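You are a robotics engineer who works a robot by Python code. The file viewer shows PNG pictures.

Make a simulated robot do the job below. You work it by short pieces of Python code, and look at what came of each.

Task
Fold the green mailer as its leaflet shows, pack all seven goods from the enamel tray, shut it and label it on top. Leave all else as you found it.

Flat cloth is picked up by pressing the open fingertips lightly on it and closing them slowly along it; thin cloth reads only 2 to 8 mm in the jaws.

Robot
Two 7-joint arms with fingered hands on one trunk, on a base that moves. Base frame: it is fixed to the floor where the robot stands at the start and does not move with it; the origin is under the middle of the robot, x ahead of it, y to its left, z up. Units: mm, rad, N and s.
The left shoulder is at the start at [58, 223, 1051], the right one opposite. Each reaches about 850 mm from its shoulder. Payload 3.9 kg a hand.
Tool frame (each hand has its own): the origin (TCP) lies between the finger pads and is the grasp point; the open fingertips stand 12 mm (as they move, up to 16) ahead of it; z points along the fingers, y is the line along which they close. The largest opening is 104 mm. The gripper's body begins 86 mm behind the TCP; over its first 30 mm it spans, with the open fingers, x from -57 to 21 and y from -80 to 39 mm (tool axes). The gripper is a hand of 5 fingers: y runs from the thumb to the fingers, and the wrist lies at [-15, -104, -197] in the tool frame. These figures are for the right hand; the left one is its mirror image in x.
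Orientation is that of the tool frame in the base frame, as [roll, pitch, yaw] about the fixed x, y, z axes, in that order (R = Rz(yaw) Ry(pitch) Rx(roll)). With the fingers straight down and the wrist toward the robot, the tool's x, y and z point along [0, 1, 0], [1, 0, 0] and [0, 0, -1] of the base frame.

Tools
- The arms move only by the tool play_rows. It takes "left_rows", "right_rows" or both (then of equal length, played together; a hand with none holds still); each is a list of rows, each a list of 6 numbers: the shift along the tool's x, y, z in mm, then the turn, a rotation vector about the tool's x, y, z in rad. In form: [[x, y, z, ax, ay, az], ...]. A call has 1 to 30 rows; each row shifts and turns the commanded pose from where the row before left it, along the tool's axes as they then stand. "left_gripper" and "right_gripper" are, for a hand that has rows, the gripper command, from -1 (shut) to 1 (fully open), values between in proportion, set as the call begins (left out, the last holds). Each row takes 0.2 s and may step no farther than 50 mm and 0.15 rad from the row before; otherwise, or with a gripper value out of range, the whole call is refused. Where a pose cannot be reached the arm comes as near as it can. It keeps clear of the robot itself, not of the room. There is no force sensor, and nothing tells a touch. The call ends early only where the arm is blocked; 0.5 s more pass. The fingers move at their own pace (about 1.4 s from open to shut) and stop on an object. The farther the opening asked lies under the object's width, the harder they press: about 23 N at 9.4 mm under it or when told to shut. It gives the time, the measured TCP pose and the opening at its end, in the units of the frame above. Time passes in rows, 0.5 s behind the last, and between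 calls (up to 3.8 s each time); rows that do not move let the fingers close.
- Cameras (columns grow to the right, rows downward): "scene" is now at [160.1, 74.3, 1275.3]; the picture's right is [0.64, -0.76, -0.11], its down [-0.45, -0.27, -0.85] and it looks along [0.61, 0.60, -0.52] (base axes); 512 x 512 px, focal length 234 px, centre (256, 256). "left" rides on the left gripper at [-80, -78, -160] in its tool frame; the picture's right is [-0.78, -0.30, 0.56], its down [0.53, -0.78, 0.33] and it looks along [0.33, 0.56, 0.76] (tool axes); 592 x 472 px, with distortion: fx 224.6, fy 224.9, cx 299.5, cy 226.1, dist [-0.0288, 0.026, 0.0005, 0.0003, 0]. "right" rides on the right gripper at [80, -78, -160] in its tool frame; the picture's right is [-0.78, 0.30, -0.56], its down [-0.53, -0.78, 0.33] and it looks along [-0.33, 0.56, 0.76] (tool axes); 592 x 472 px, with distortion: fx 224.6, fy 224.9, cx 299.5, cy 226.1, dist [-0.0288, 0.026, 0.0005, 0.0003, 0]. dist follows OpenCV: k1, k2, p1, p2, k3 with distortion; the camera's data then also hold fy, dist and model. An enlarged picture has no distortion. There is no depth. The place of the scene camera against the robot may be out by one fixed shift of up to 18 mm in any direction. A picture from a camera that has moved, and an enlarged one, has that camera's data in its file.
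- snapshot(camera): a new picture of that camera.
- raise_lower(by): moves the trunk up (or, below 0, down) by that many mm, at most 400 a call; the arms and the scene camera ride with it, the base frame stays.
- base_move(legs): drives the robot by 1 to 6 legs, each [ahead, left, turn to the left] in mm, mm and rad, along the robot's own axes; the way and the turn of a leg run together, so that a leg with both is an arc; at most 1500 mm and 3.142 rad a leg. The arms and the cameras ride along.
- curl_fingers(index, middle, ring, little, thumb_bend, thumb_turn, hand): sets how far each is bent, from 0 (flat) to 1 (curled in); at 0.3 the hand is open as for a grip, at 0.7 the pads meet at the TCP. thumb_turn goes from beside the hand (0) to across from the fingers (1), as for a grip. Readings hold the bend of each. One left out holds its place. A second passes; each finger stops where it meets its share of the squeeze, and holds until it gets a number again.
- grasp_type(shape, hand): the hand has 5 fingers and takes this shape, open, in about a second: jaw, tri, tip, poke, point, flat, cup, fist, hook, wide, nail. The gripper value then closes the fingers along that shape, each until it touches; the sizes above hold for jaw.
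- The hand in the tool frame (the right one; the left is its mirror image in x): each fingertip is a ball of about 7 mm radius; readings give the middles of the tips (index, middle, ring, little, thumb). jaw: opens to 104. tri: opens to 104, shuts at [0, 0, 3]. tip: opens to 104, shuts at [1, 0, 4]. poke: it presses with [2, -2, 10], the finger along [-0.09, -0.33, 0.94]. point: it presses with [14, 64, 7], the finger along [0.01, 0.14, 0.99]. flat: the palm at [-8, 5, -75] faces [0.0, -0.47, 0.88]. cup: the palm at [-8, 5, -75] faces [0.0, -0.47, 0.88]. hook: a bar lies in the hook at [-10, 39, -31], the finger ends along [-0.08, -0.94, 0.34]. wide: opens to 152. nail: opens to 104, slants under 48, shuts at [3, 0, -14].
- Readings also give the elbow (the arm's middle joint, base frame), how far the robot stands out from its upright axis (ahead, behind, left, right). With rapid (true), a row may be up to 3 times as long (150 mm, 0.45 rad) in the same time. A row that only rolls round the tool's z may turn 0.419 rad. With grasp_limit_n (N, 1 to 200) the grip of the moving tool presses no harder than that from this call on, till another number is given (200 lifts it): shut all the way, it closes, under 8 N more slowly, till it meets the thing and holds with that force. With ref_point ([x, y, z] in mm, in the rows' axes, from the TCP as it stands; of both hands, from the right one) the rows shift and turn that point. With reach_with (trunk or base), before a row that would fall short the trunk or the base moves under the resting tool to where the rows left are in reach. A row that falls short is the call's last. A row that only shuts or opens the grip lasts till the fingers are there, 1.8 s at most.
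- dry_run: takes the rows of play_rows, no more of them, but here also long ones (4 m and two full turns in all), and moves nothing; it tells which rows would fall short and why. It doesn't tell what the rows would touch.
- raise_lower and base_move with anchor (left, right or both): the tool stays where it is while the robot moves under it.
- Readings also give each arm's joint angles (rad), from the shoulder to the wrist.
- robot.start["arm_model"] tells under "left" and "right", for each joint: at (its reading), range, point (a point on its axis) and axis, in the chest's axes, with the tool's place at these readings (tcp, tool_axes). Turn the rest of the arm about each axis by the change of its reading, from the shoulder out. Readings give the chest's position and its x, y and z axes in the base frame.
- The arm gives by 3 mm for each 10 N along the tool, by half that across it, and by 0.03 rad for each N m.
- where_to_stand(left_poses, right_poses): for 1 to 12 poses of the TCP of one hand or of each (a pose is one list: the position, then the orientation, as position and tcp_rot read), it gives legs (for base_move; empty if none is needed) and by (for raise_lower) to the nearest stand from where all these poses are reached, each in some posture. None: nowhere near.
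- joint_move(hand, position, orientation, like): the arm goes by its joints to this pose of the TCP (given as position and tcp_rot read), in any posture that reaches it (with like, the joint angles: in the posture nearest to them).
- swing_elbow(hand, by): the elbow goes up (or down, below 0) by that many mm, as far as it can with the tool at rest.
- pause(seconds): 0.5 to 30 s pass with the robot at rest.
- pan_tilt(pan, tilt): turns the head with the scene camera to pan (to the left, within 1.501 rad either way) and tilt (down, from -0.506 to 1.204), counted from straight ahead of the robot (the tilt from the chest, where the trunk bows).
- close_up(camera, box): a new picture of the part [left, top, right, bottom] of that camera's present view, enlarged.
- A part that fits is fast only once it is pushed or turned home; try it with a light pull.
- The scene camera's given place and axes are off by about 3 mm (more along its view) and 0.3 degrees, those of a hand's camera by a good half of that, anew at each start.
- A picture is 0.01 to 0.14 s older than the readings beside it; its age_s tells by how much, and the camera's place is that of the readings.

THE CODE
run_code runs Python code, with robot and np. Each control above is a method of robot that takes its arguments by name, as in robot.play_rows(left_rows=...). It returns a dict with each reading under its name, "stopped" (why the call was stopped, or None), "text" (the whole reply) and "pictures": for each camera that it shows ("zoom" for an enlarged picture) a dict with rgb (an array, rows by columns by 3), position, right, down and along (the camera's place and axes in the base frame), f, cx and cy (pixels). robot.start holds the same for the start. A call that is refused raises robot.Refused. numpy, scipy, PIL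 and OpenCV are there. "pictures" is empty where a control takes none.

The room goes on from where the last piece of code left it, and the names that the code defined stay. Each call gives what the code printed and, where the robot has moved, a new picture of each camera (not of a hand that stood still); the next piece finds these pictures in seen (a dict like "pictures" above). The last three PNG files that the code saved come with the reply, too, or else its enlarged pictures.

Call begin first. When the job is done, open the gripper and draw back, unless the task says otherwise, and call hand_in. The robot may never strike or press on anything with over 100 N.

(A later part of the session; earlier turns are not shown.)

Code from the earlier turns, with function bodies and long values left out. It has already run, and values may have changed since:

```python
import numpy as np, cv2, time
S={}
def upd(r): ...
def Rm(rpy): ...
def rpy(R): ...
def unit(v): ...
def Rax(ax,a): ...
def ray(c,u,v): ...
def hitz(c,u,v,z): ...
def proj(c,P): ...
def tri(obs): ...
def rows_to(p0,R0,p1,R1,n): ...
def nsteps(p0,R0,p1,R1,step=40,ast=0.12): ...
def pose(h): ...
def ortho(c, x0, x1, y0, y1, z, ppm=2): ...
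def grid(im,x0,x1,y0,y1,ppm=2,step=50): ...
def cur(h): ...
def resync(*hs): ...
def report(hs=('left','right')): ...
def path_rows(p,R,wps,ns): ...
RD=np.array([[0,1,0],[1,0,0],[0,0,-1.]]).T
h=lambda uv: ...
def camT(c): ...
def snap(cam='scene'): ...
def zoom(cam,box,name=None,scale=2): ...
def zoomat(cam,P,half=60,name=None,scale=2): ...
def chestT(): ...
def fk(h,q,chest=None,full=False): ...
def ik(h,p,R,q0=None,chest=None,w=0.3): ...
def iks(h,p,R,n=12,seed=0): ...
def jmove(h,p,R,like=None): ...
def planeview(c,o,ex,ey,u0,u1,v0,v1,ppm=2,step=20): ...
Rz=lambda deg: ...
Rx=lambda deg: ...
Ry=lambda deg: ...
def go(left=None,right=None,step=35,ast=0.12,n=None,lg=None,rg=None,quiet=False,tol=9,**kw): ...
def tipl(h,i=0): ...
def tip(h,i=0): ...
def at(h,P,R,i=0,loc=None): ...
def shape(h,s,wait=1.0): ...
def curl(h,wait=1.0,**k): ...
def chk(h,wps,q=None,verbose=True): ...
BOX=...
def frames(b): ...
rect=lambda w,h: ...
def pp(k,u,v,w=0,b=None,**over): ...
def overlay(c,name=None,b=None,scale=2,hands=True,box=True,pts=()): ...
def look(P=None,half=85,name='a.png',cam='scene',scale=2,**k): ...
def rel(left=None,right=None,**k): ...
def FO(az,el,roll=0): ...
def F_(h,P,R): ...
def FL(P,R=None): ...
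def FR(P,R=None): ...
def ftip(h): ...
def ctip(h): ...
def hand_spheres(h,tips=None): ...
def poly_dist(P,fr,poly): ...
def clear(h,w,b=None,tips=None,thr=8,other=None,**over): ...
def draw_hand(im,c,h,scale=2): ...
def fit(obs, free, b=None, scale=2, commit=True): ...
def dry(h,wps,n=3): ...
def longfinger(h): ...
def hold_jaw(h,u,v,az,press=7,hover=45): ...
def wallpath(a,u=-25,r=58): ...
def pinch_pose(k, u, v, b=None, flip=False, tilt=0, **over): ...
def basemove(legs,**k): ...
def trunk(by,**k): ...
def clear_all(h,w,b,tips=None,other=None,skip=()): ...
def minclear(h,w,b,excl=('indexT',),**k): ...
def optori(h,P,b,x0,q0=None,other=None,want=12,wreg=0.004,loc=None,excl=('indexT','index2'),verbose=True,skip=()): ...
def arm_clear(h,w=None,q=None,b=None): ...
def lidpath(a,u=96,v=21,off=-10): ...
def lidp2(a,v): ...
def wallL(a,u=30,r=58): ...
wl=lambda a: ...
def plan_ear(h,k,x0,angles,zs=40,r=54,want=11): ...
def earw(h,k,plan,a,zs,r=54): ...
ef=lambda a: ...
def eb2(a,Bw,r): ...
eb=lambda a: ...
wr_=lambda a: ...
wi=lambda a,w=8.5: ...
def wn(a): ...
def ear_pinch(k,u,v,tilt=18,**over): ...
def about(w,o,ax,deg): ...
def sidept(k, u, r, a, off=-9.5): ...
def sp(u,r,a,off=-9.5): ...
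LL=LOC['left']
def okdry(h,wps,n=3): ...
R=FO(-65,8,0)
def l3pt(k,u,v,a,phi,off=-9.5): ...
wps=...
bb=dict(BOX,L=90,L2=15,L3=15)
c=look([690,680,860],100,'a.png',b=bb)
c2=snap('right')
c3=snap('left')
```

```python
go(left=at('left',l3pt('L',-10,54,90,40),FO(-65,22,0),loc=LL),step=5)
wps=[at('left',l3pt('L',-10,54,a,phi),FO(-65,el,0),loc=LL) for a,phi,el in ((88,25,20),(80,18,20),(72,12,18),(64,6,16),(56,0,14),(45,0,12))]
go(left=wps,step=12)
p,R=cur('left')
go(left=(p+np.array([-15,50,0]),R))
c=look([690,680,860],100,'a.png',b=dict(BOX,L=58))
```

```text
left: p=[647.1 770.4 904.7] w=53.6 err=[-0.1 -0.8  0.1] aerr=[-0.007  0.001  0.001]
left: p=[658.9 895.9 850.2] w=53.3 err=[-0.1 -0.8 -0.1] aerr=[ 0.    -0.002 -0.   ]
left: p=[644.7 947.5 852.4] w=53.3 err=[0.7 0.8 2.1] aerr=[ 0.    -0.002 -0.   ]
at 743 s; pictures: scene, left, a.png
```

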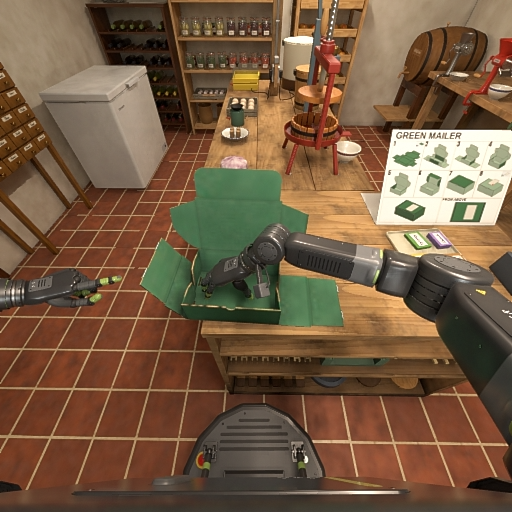

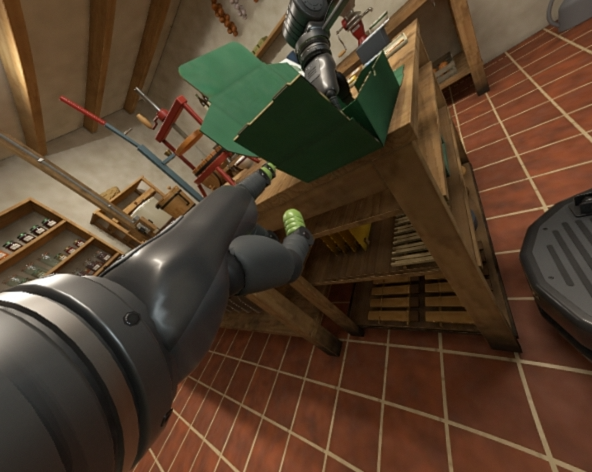

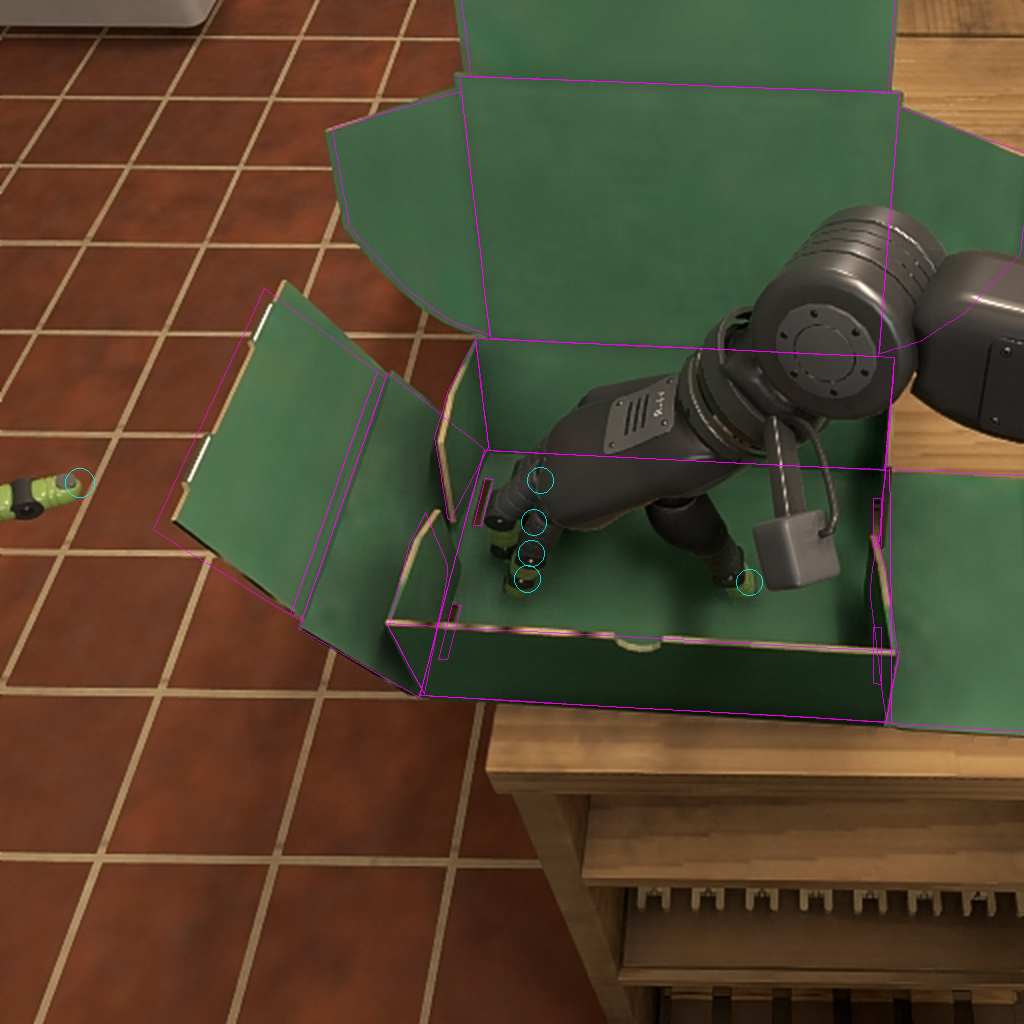

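```python
fit([(c,(283,281),'L3',71.5,76),(c,(176,521),'L3',-71.5,76),(c,(392,372),'L',78,78.5),(c,(300,627),'L',-78,78.5)],['L','L2'])
BOX['L2']=BOX['L3']=BOX['L2']/2
JO=np.array([[6,59,3],[-11,59,4],[-28,60,0],[-43,57,-19],[0,-60,2.]]); JS=np.array([[6,7,4],[-11,7,4],[-27,8,0],[-42,10,-12],[0,-8,3.]])
def jtips(h,w):
    t=JS+(JO-JS)*w/104
    return t*np.array([-1,1,1]) if h=='left' else t
def gcmd(w): return float(np.clip(w/52-1,-1,1))
def sz(k,s,z,v=0):
    sg=1 if k=='L' else -1
    return pp('base',sg*(119.2-s),v,z)
def l3sz(a,phi,v,off=9.0):
    a=np.radians(a); f=np.radians(phi); D=lambda t:np.array([-np.cos(t),np.sin(t)])
    return 78.5*D(a)+6.5*D(a+f/2)+v*D(a+f)+off*D(a+f-np.pi/2)
def rollpose(k,a,phi,v,tau=None,w=None,h=None,vv=0,daz=0,ts=-10.5,off=9.0):
    f=l3sz(a,phi,v,off)
    if h is not None:
        d=f-np.array([ts,h]); tau=np.degrees(np.arctan2(d[1],d[0])); w=np.linalg.norm(d)-15
    sg=1 if k=='L' else -1; hand='left' if k=='L' else 'right'
    R=Rz(BOX['yaw']-sg*(90-daz))@Ry(-tau)@RD
    loc=np.array([0,7+w/2,3.7])
    return (sz(k,f[0],f[1],vv)-R@loc,R),w,tau,f
PL=[dict(a=48,phi=6,v=58,tau=45,w=104,daz=15),dict(a=60,phi=8,v=58,tau=45,w=104,daz=15),dict(a=75,phi=16,v=56,tau=42,w=104,daz=10),dict(a=90,phi=26,v=54,tau=36,w=104,daz=5),
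    dict(a=90,phi=45,v=52,tau=30,w=80),dict(a=90,phi=60,v=48,tau=26,w=60),dict(a=90,phi=75,v=45,tau=26,w=55),dict(a=90,phi=90,v=42,h=64),dict(a=90,phi=105,v=39,h=63),dict(a=90,phi=120,v=38,h=62),dict(a=90,phi=135,v=37,h=60),dict(a=90,phi=150,v=37,h=56),dict(a=90,phi=165,v=38,h=49),dict(a=90,phi=180,v=40,h=42)]
q=None
for s_ in PL:
    w_,ww,tau,f=rollpose('L',**s_); b=dict(BOX,B=86,L=max(s_['a'],59),L2=s_['phi']/2,L3=s_['phi']/2)
    q=chk('left',w_,q,verbose=False); e=np.linalg.norm(fk('left',q)[0]-w_[0])
    print(s_['a'],s_['phi'],'w %.0f tau %.0f'%(ww,tau),f.round(),'e %.1f'%e,q.round(2),minclear('left',w_,b,tips=jtips('left',ww),excl=('indexT','middleT','ringT','thumbT')))
```

```text
{'L': 59.58, 'L2': 6.4} res mm [0.6 0.9 0.8 1. ]
48 6 w 104 tau 45 [-98. 105.] e 0.0 [ 0.43  0.95 -0.5   1.16  2.51 -1.41 -1.78] [(32.5, 'L3:index2'), (63.2, 'L2:index2'), (68.8, 'L:index2')]
60 8 w 104 tau 45 [-72. 124.] e 0.0 [ 0.41  0.98 -0.5   1.3   2.52 -1.31 -1.71] [(5.9, 'L3:index2'), (57.9, 'L2:index2'), (59.4, 'WL:littleT')]
75 16 w 104 tau 42 [-29. 138.] e 0.0 [ 0.5   0.96 -0.56  1.4   2.44 -1.28 -1.61] [(8.4, 'L3:index2'), (41.6, 'WL:littleT'), (54.8, 'L2:index2')]
90 26 w 104 tau 36 [ 17. 137.] e 0.0 [ 0.61  0.91 -0.65  1.47  2.3  -1.26 -1.48] [(10.0, 'L3:index2'), (39.6, 'WL:littleT'), (41.5, 'lid:littleT')]
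90 45 w 80 tau 30 [ 33. 128.] e 0.0 [ 0.72  0.86 -0.74  1.48  2.18 -1.3  -1.4 ] [(9.6, 'L3:middle2'), (33.0, 'WL:palm'), (37.2, 'lid:little2')]
90 60 w 60 tau 26 [ 40. 116.] e 0.0 [ 0.76  0.85 -0.78  1.53  2.1  -1.26 -1.32] [(9.4, 'L3:middle2'), (27.6, 'L2:thumb2'), (27.6, 'L:thumb2')]
90 75 w 55 tau 26 [ 45. 104.] e 0.0 [ 0.74  0.83 -0.79  1.53  2.08 -1.24 -1.33] [(9.2, 'L3:middle2'), (16.5, 'L2:thumb2'), (16.5, 'L:thumb2')]
90 90 w 49 tau 26 [47. 92.] e 0.0 [ 0.73  0.81 -0.79  1.51  2.08 -1.23 -1.35] [(8.5, 'L3:middle2'), (9.3, 'L:thumb2'), (10.7, 'L2:thumb2')]
90 105 w 44 tau 18 [45. 81.] e 0.0 [ 0.79  0.82 -0.86  1.57  1.94 -1.22 -1.23] [(8.1, 'L3:middle2'), (8.4, 'L:thumb2'), (9.9, 'L2:thumb2')]
90 120 w 39 tau 9 [43. 71.] e 0.0 [ 0.86  0.81 -0.93  1.62  1.79 -1.23 -1.1 ] [(7.2, 'L:thumb2'), (7.8, 'L3:middle2'), (9.0, 'L2:thumb2')]
90 135 w 34 tau 1 [39. 61.] e 0.0 [ 0.92  0.79 -0.99  1.65  1.67 -1.27 -0.99] [(6.2, 'L:thumb2'), (7.3, 'L3:middle2'), (8.8, 'L2:thumb2')]
90 150 w 28 tau -4 [33. 53.] e 0.0 [ 0.95  0.77 -1.04  1.67  1.58 -1.3  -0.92] [(5.5, 'L:thumb2'), (6.6, 'L3:middle2'), (7.0, 'FL:thumb2')]
90 165 w 21 tau -6 [25. 45.] e 0.0 [ 0.96  0.76 -1.06  1.66  1.54 -1.31 -0.91] [(5.4, 'L3:middle2'), (5.4, 'L:thumb2'), (6.1, 'FL:thumb2')]
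90 180 w 11 tau -8 [16. 38.] e 0.0 [ 0.95  0.76 -1.07  1.66  1.53 -1.31 -0.91] [(4.1, 'L3:middle2'), (5.5, 'L:thumb2'), (6.1, 'FL:thumb2')]
at 743 s; pictures: none, as the robot has not moved
```

```python
w_,ww,tau,f=rollpose('L',**PL[0])
go(left=(w_[0]+np.array([0,45,10]),w_[1]),step=35)
shape('left','jaw',0); go(left=cur('left'),lg=1,n=3)
rel(right=[0,0,12],step=6,quiet=True)
go(right=([668,590,945],None)); go(right=([690,500,960],Rz(90+BOX['yaw'])@RD),rg=-0.2)
c=look([700,560,860],80,'a.png')
c2=zoomat('right',pp('BR',50,40),90); overlay(c2,'b.png')
```

```text
left: p=[682.9 905.  898.6] w=53.2 err=[ 2.4 -0.7  0.9] aerr=[-0.005  0.001 -0.003]
left: p=[682.7 905.1 898.5] w=95.9 err=[ 2.3 -0.6  0.8] aerr=[-0.003  0.002 -0.002]
right: p=[667.8 590.8 949.4] w=101.9 err=[-0.2  0.8  4.4] aerr=[ 0.003  0.006 -0.   ]
right: p=[691.  500.9 961.2] w=48.2 err=[1.  0.9 1.2] aerr=[0.004 0.008 0.002]
at 750 s; pictures: scene, right, left, a.png, b.png
```

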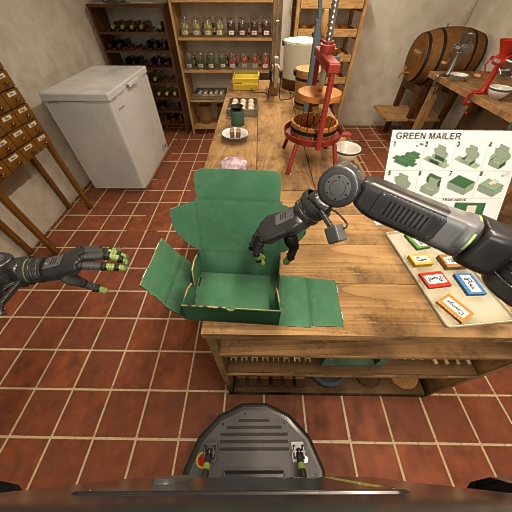

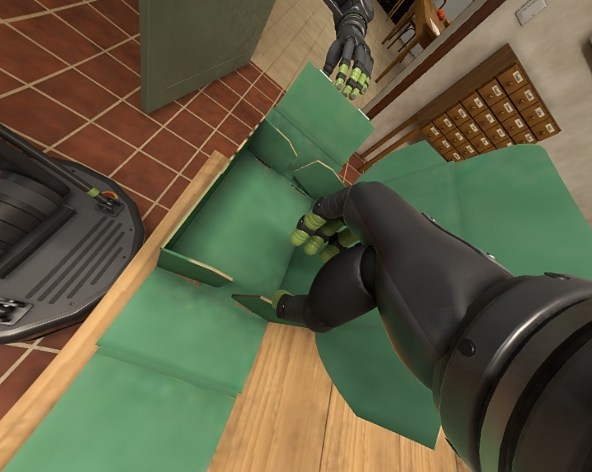

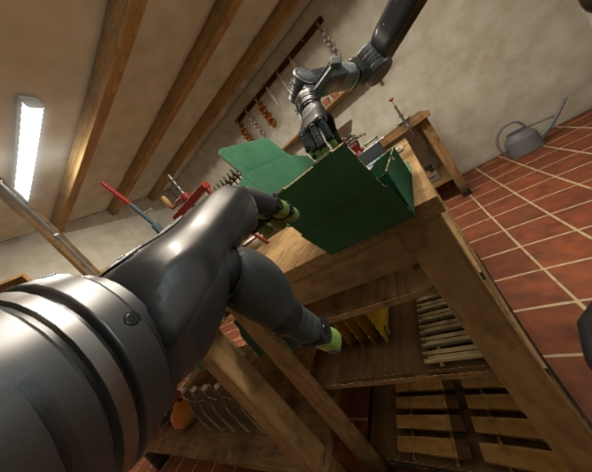

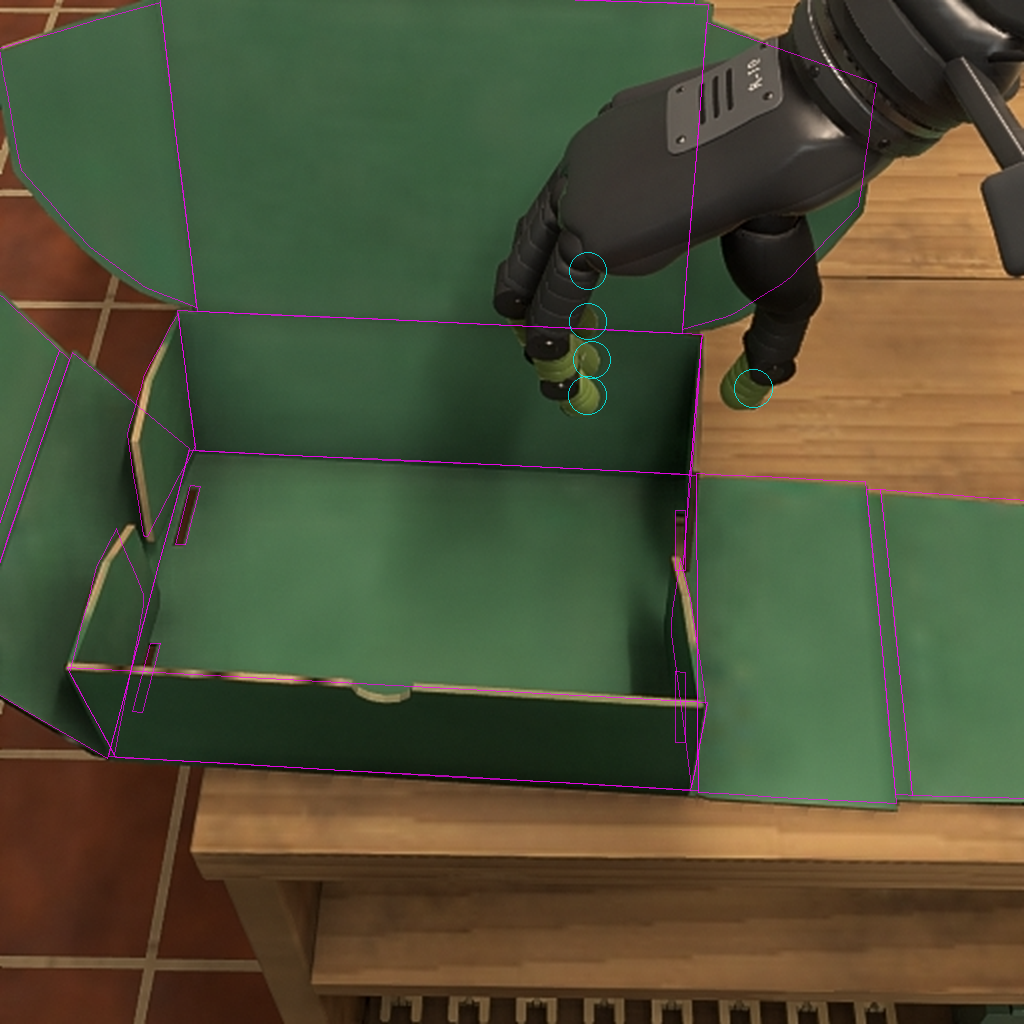

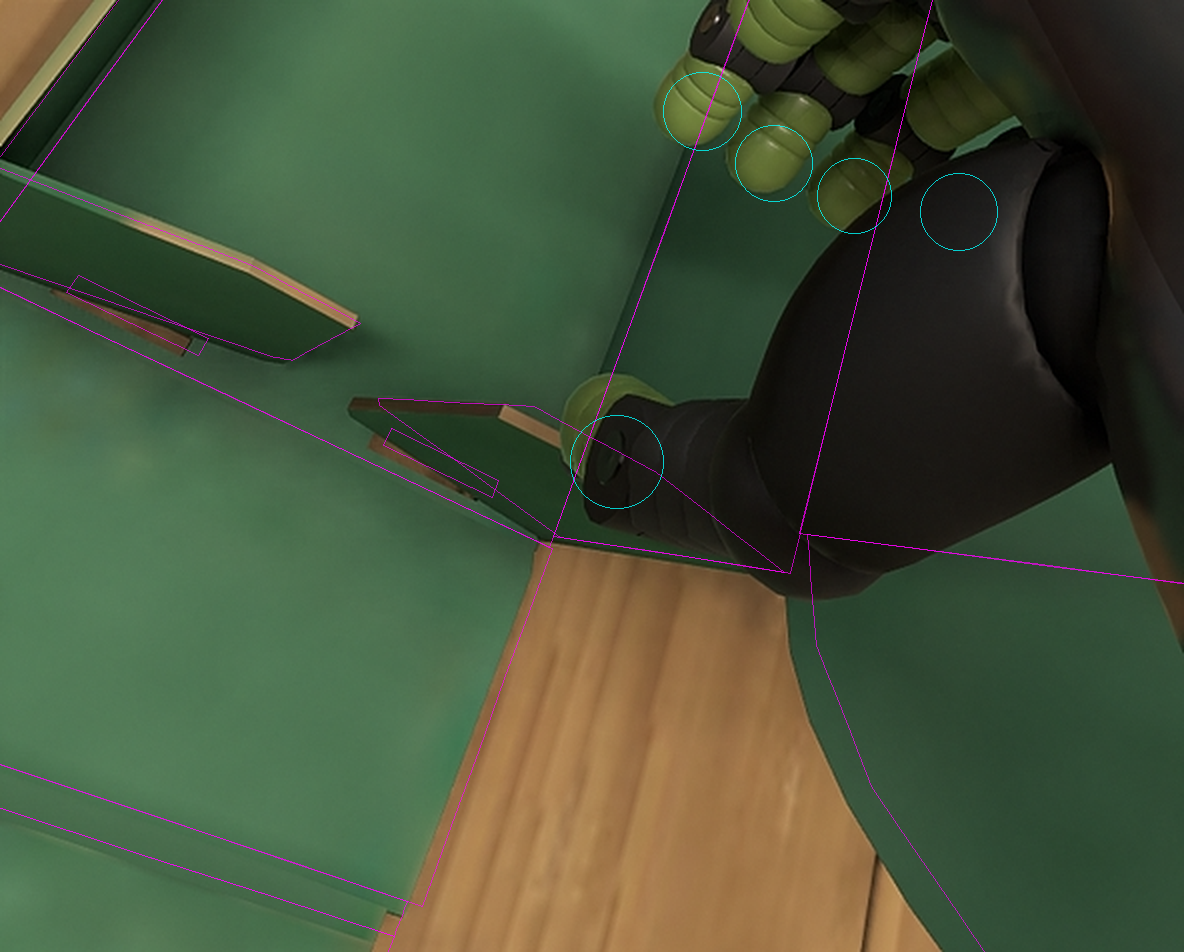

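```python
BOX['BR']=90
OFFR=np.array([0,-3,0.5])
p,R=ear_pinch('BR',50,47,18); p=p+np.array([0,-2,0])
print(p,minclear('right',(p,R),BOX,tips=jtips('right',35),excl=()))
go(right=[(p+np.array([0,0,55]),R),(p,R)],step=15,rg=-0.33)
go(right=(p,R),rg=-1,n=5,grasp_limit_n=20)
o=pp('B',0,0); ax=frames(BOX)['B'][1]
w0=(p,R)
go(right=[about(w0,o,ax,-a) for a in (3,6,9,12,14.5)],step=5)
BOX['B']=86
c=look([700,600,860],90,'a.png')
c2=snap('right'); overlay(c2,'b.png')
```

```text
[718.487 479.801 883.81 ] [(4.1, 'B:littleT'), (4.1, 'lid:littleT'), (11.8, 'WR:littleT')]
right: p=[718.8 479.8 886.2] w=34.8 err=[ 0.4 -0.   2.4] aerr=[0.003 0.01  0.002]
right: p=[718.9 479.6 886.7] w=0.0 err=[ 0.4 -0.2  2.9] aerr=[0.002 0.007 0.002]
right: p=[703.1 481.6 877.6] w=0.0 err=[-0.9  0.9  3.1] aerr=[0.008 0.001 0.004]
at 759 s; pictures: scene, right, a.png, b.png
```

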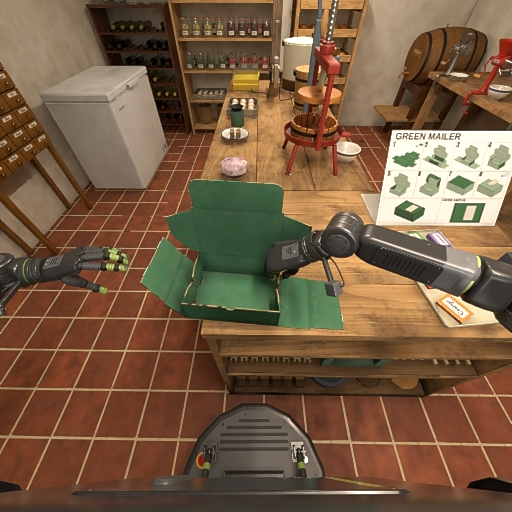

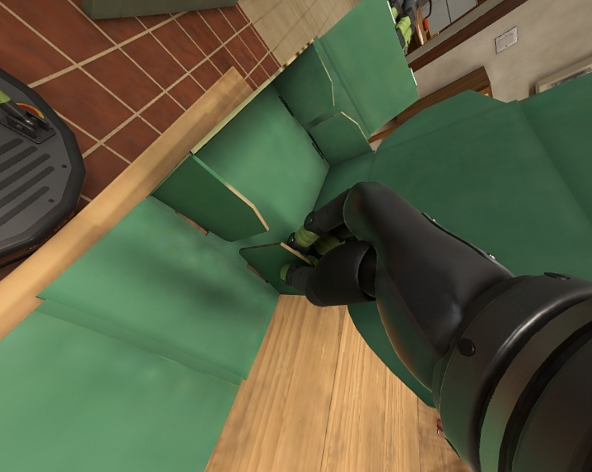

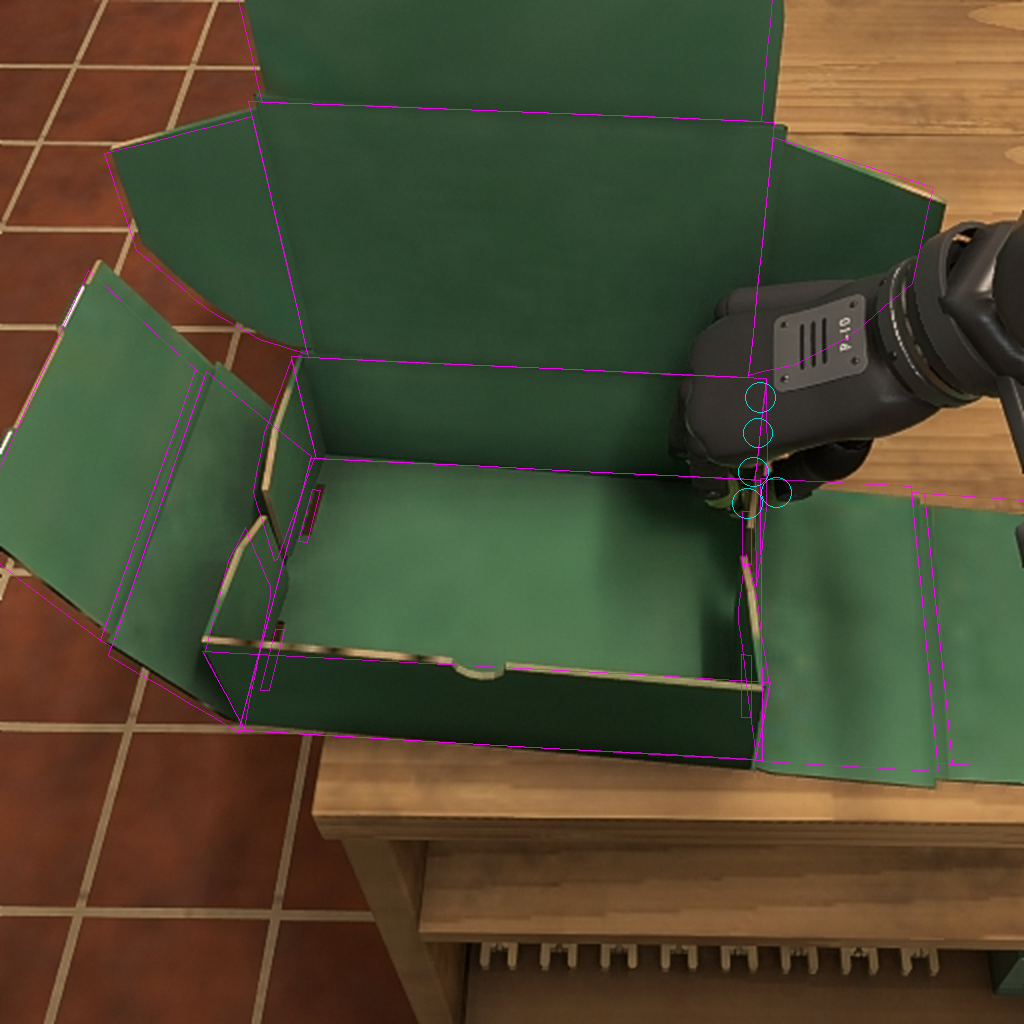

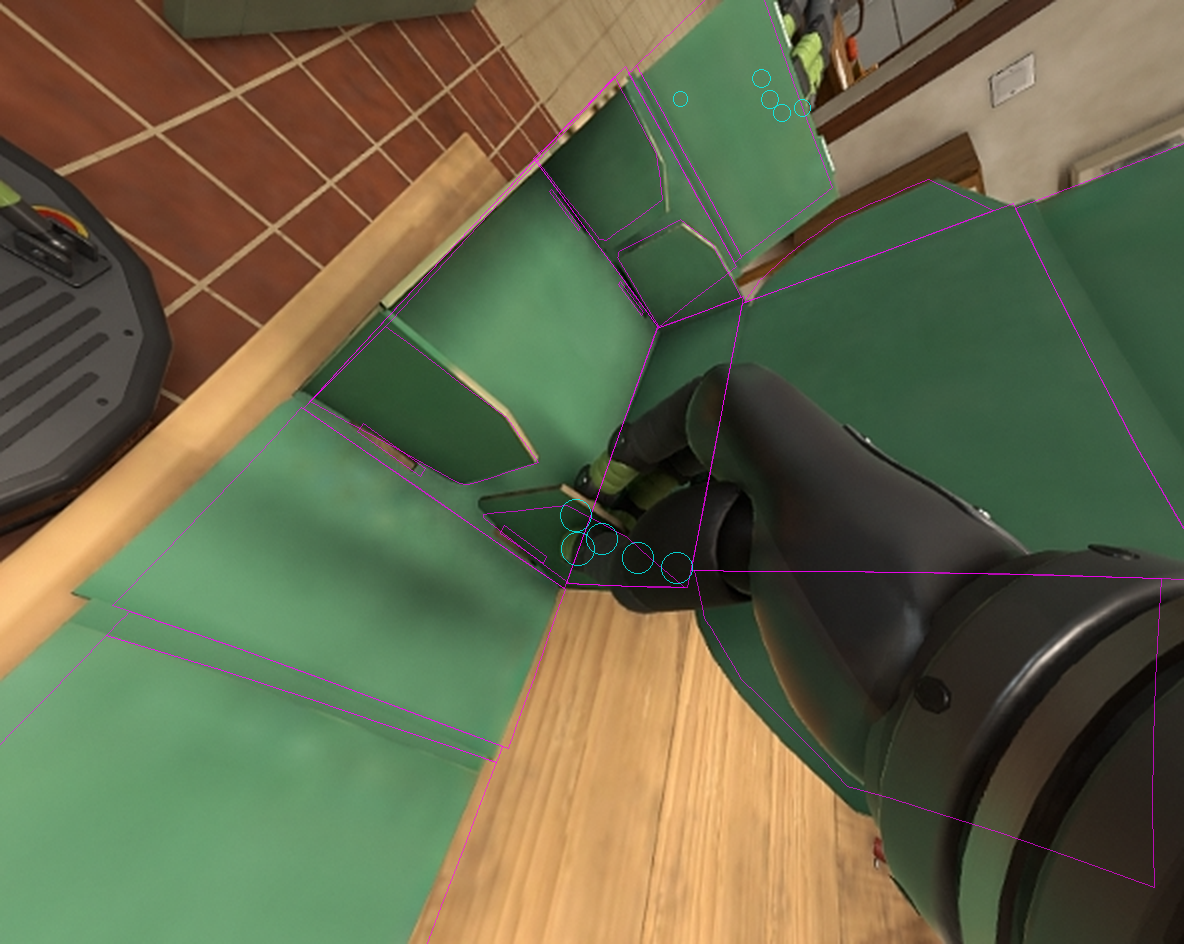

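```python
obs=[(c,(204,639),'F',116.2,78.5),(c,(765,689),'F',-116.2,78.5),(c,(323,458),'base',116.2,77.2),(c,(935,785),'R',-78,78.5),(c,(100,262),'L3',71.5,76),(c,(220,364),'L',78,78.5),(c,(256,96),'lid',107.5,148.5),(c,(786,127),'lid',-107.5,148.5),(c,(299,359),'B',116.2,76.5),(c,(111,148),'WL',119,68.5),(c,(945,204),'WR',119,68.5),(c,(264,517),'FL',59,71.5),(c,(266,489),'BL',59,71.5),
 (c2,(76,593),'R',-78,78.5),(c2,(480,768),'R',78,78.5),(c2,(385,306),'F',-116.2,78.5),(c2,(836,194),'L3',71.5,76)]
fit(obs,['x','y','yaw','F','B','L','lid','FL','BL','roll','pitch'],commit=False)
rel(right=[0,0,-2.5],n=2)
c=look([700,600,860],90,'a.png')
c2=snap('right'); overlay(c2,'b.png')
```

```text
{'x': 675.89, 'y': 598.74, 'yaw': -5.48, 'F': 91.3, 'B': 86.84, 'L': 60.0, 'lid': -1.78, 'FL': 90.69, 'BL': 89.54, 'roll': -0.36, 'pitch': -0.66} res mm [0.3 0.5 3.  2.8 1.1 0.8 2.  1.6 2.1 2.5 1.6 3.  1.6 1.5 7.6 0.9 1.6]
right: p=[702.4 482.4 878.2] w=0.0 err=[-1.6  1.8  6.2] aerr=[0.008 0.003 0.006]
at 763 s; pictures: scene, a.png, b.png
```

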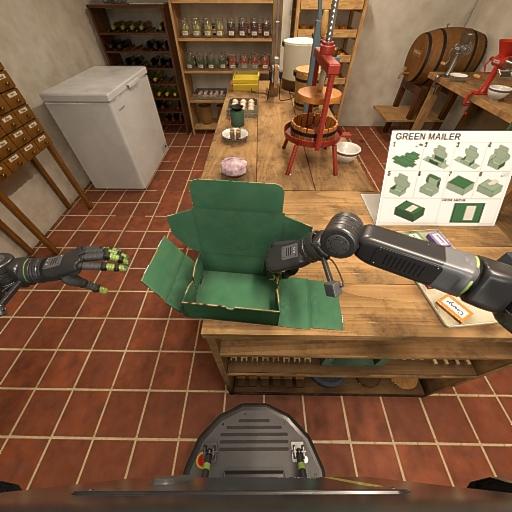

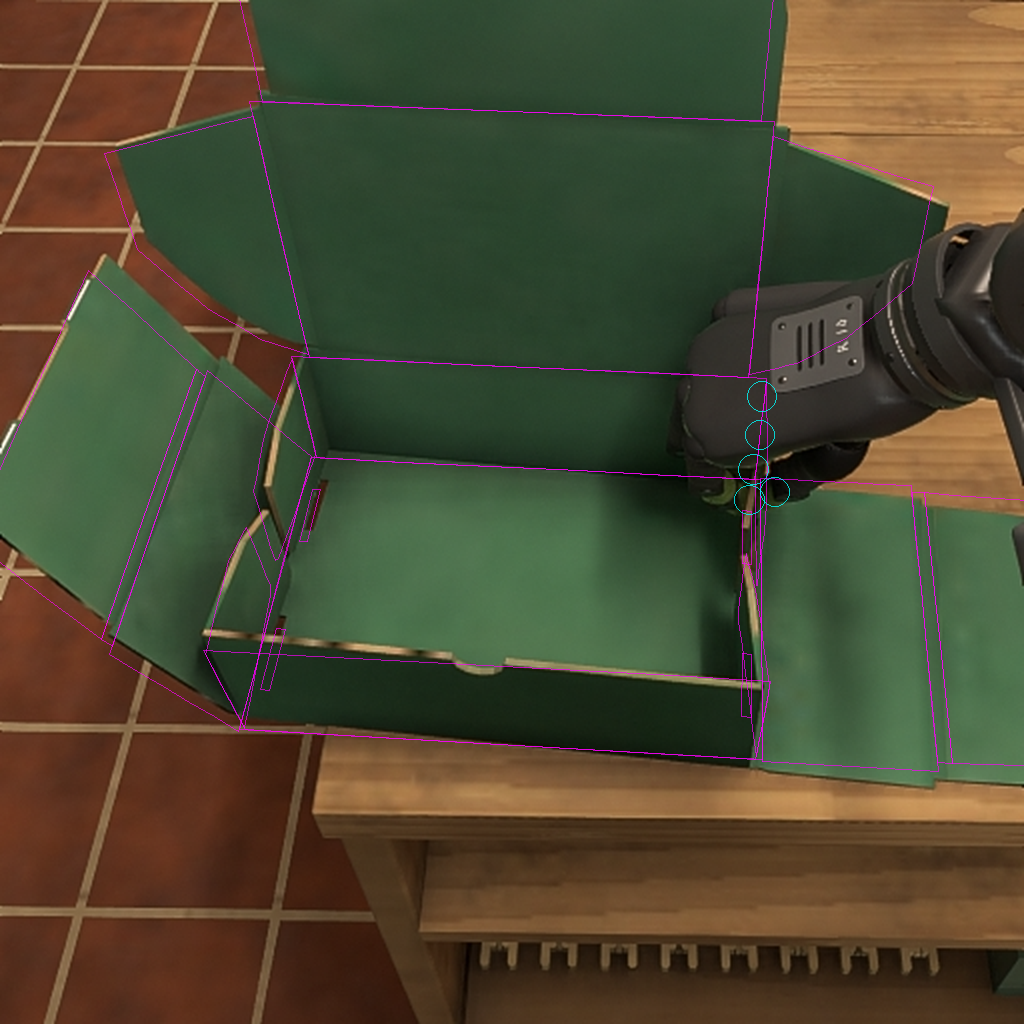

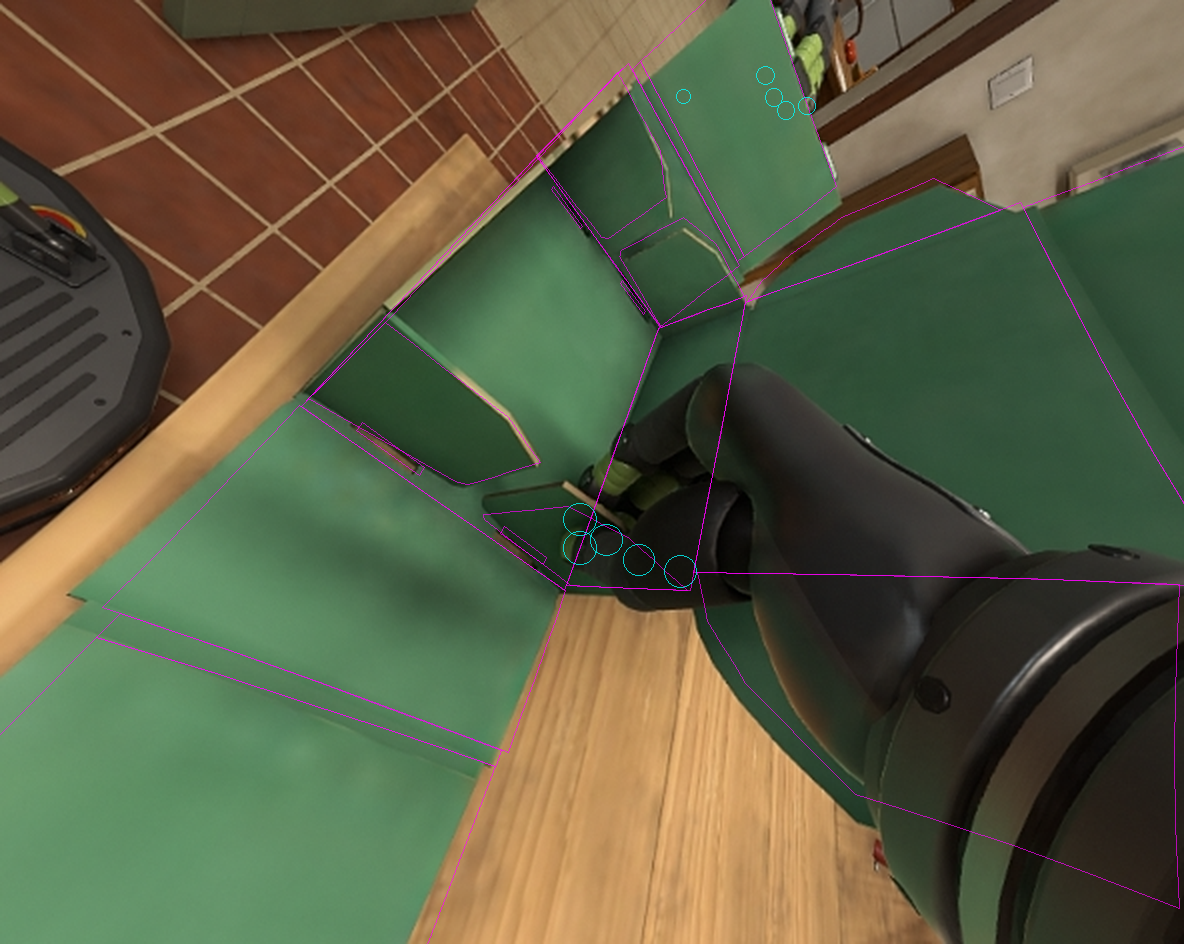

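```python
rel(right=[0,2,1.5],n=2)
c=look([700,600,860],90,'a.png')
c2=zoomat('right',pp('base',100,0,40),100); overlay(c2,'b.png')
```

```text
right: p=[703.9 483.1 877.7] w=0.0 err=[-0.1  0.5  4.2] aerr=[0.007 0.005 0.005]
at 767 s; pictures: scene, a.png, b.png
```

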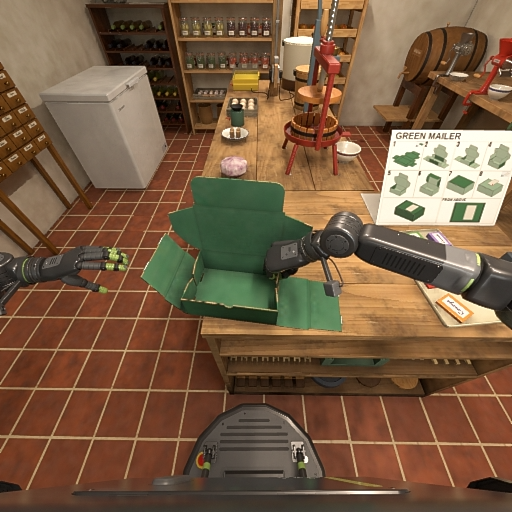

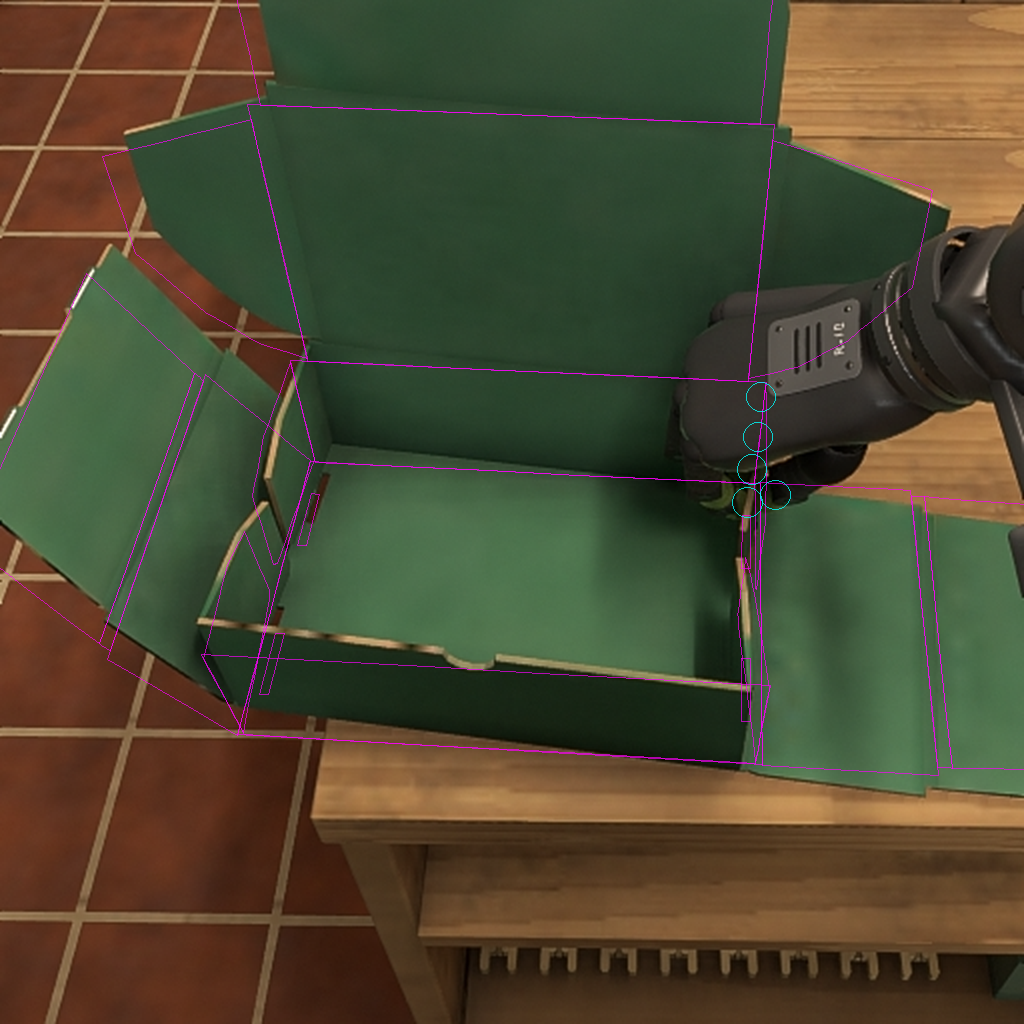

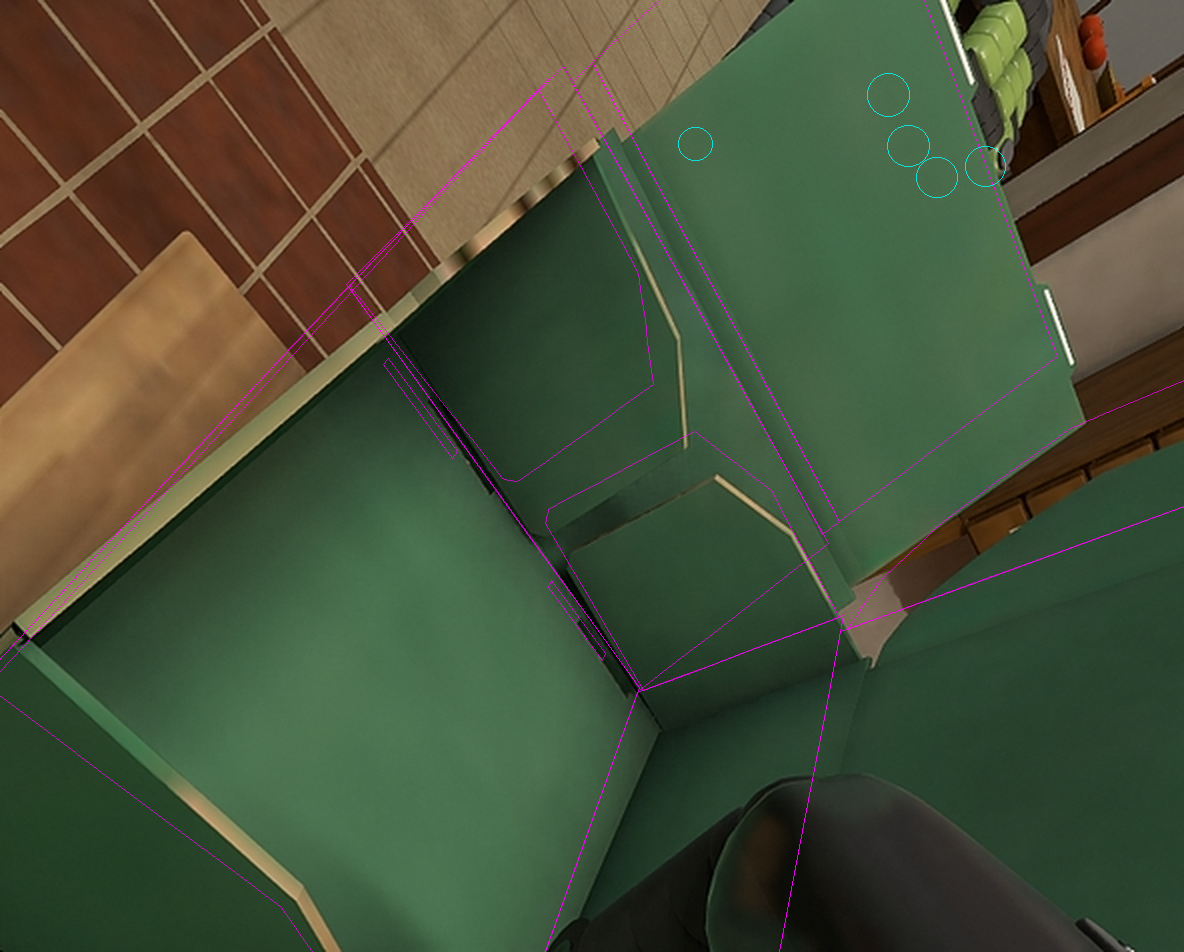

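```python
obs=[(c,(199,621),'F',116.2,78.5),(c,(750,689),'F',-116.2,78.5),(c,(331,445),'base',116.2,77.2),(c,(925,795),'R',-78,78.5),(c,(111,245),'L3',71.5,76),(c,(229,352),'L',78,78.5),(c,(267,82),'lid',107.5,148.5),(c,(790,129),'lid',-107.5,148.5),(c,(308,342),'B',116.2,76.5),(c,(125,132),'WL',119,68.5),(c,(949,210),'WR',119,68.5),(c,(265,504),'FL',59,71.5),(c,(269,477),'BL',59,71.5),(c,(741,770),'base',-116.2,-77.2),
 (c2,(598,143),'F',116.2,78.5),(c2,(661,730),'base',116.2,77.2),(c2,(868,660),'B',116.2,76.5),(c2,(1085,421),'L3',71.5,76),(c2,(686,447),'FL',59,71.5),(c2,(716,477),'BL',59,71.5),(c2,(614,130),'L',-78,78.5),(c2,(855,596),'L',78,78.5)]
fit(obs,['x','y','yaw','F','B','L','lid','FL','BL','roll','pitch'],commit=False)
b1=fit(obs,['x','y','yaw','F','B','L','lid','FL','BL'],commit=False)
upd(robot.pause(seconds=3)); report()
c=look([700,600,860],90,'a.png',b=b1)
c2=snap('right'); overlay(c2,'b.png',b=b1)
c3=zoomat('left',[640,680,850],110); overlay(c3,'c.png',b=b1)
```

```text
{'x': 683.49, 'y': 601.12, 'yaw': -7.62, 'F': 89.87, 'B': 86.99, 'L': 59.87, 'lid': -1.05, 'FL': 91.61, 'BL': 90.03, 'roll': 0.09, 'pitch': -0.25} res mm [1.4 1.  2.7 1.  1.8 2.6 2.2 1.6 1.  2.1 1.3 0.6 1.4 1.  0.9 1.2 2.1 0.9 3.1 1.2 1.8 1.5]
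{'x': 683.29, 'y': 601.19, 'yaw': -7.63, 'F': 89.72, 'B': 86.95, 'L': 59.93, 'lid': -0.87, 'FL': 91.75, 'BL': 90.01} res mm [1.6 1.  2.3 1.  1.9 2.3 2.2 1.5 0.8 2.1 1.5 0.6 1.4 1.  0.9 1.7 2.4 1.3 3.2 1.3 1.6 1.8]
left: p=[682.5 905.1 898.6] w=95.9 err=[ 2.  -0.7  0.9] aerr=[-0.003 -0.001 -0.   ]
right: p=[703.8 483.  877.8] w=0.0 err=[-0.1  0.4  4.3] aerr=[0.007 0.003 0.003]
at 774 s; pictures: scene, a.png, b.png, c.png
```

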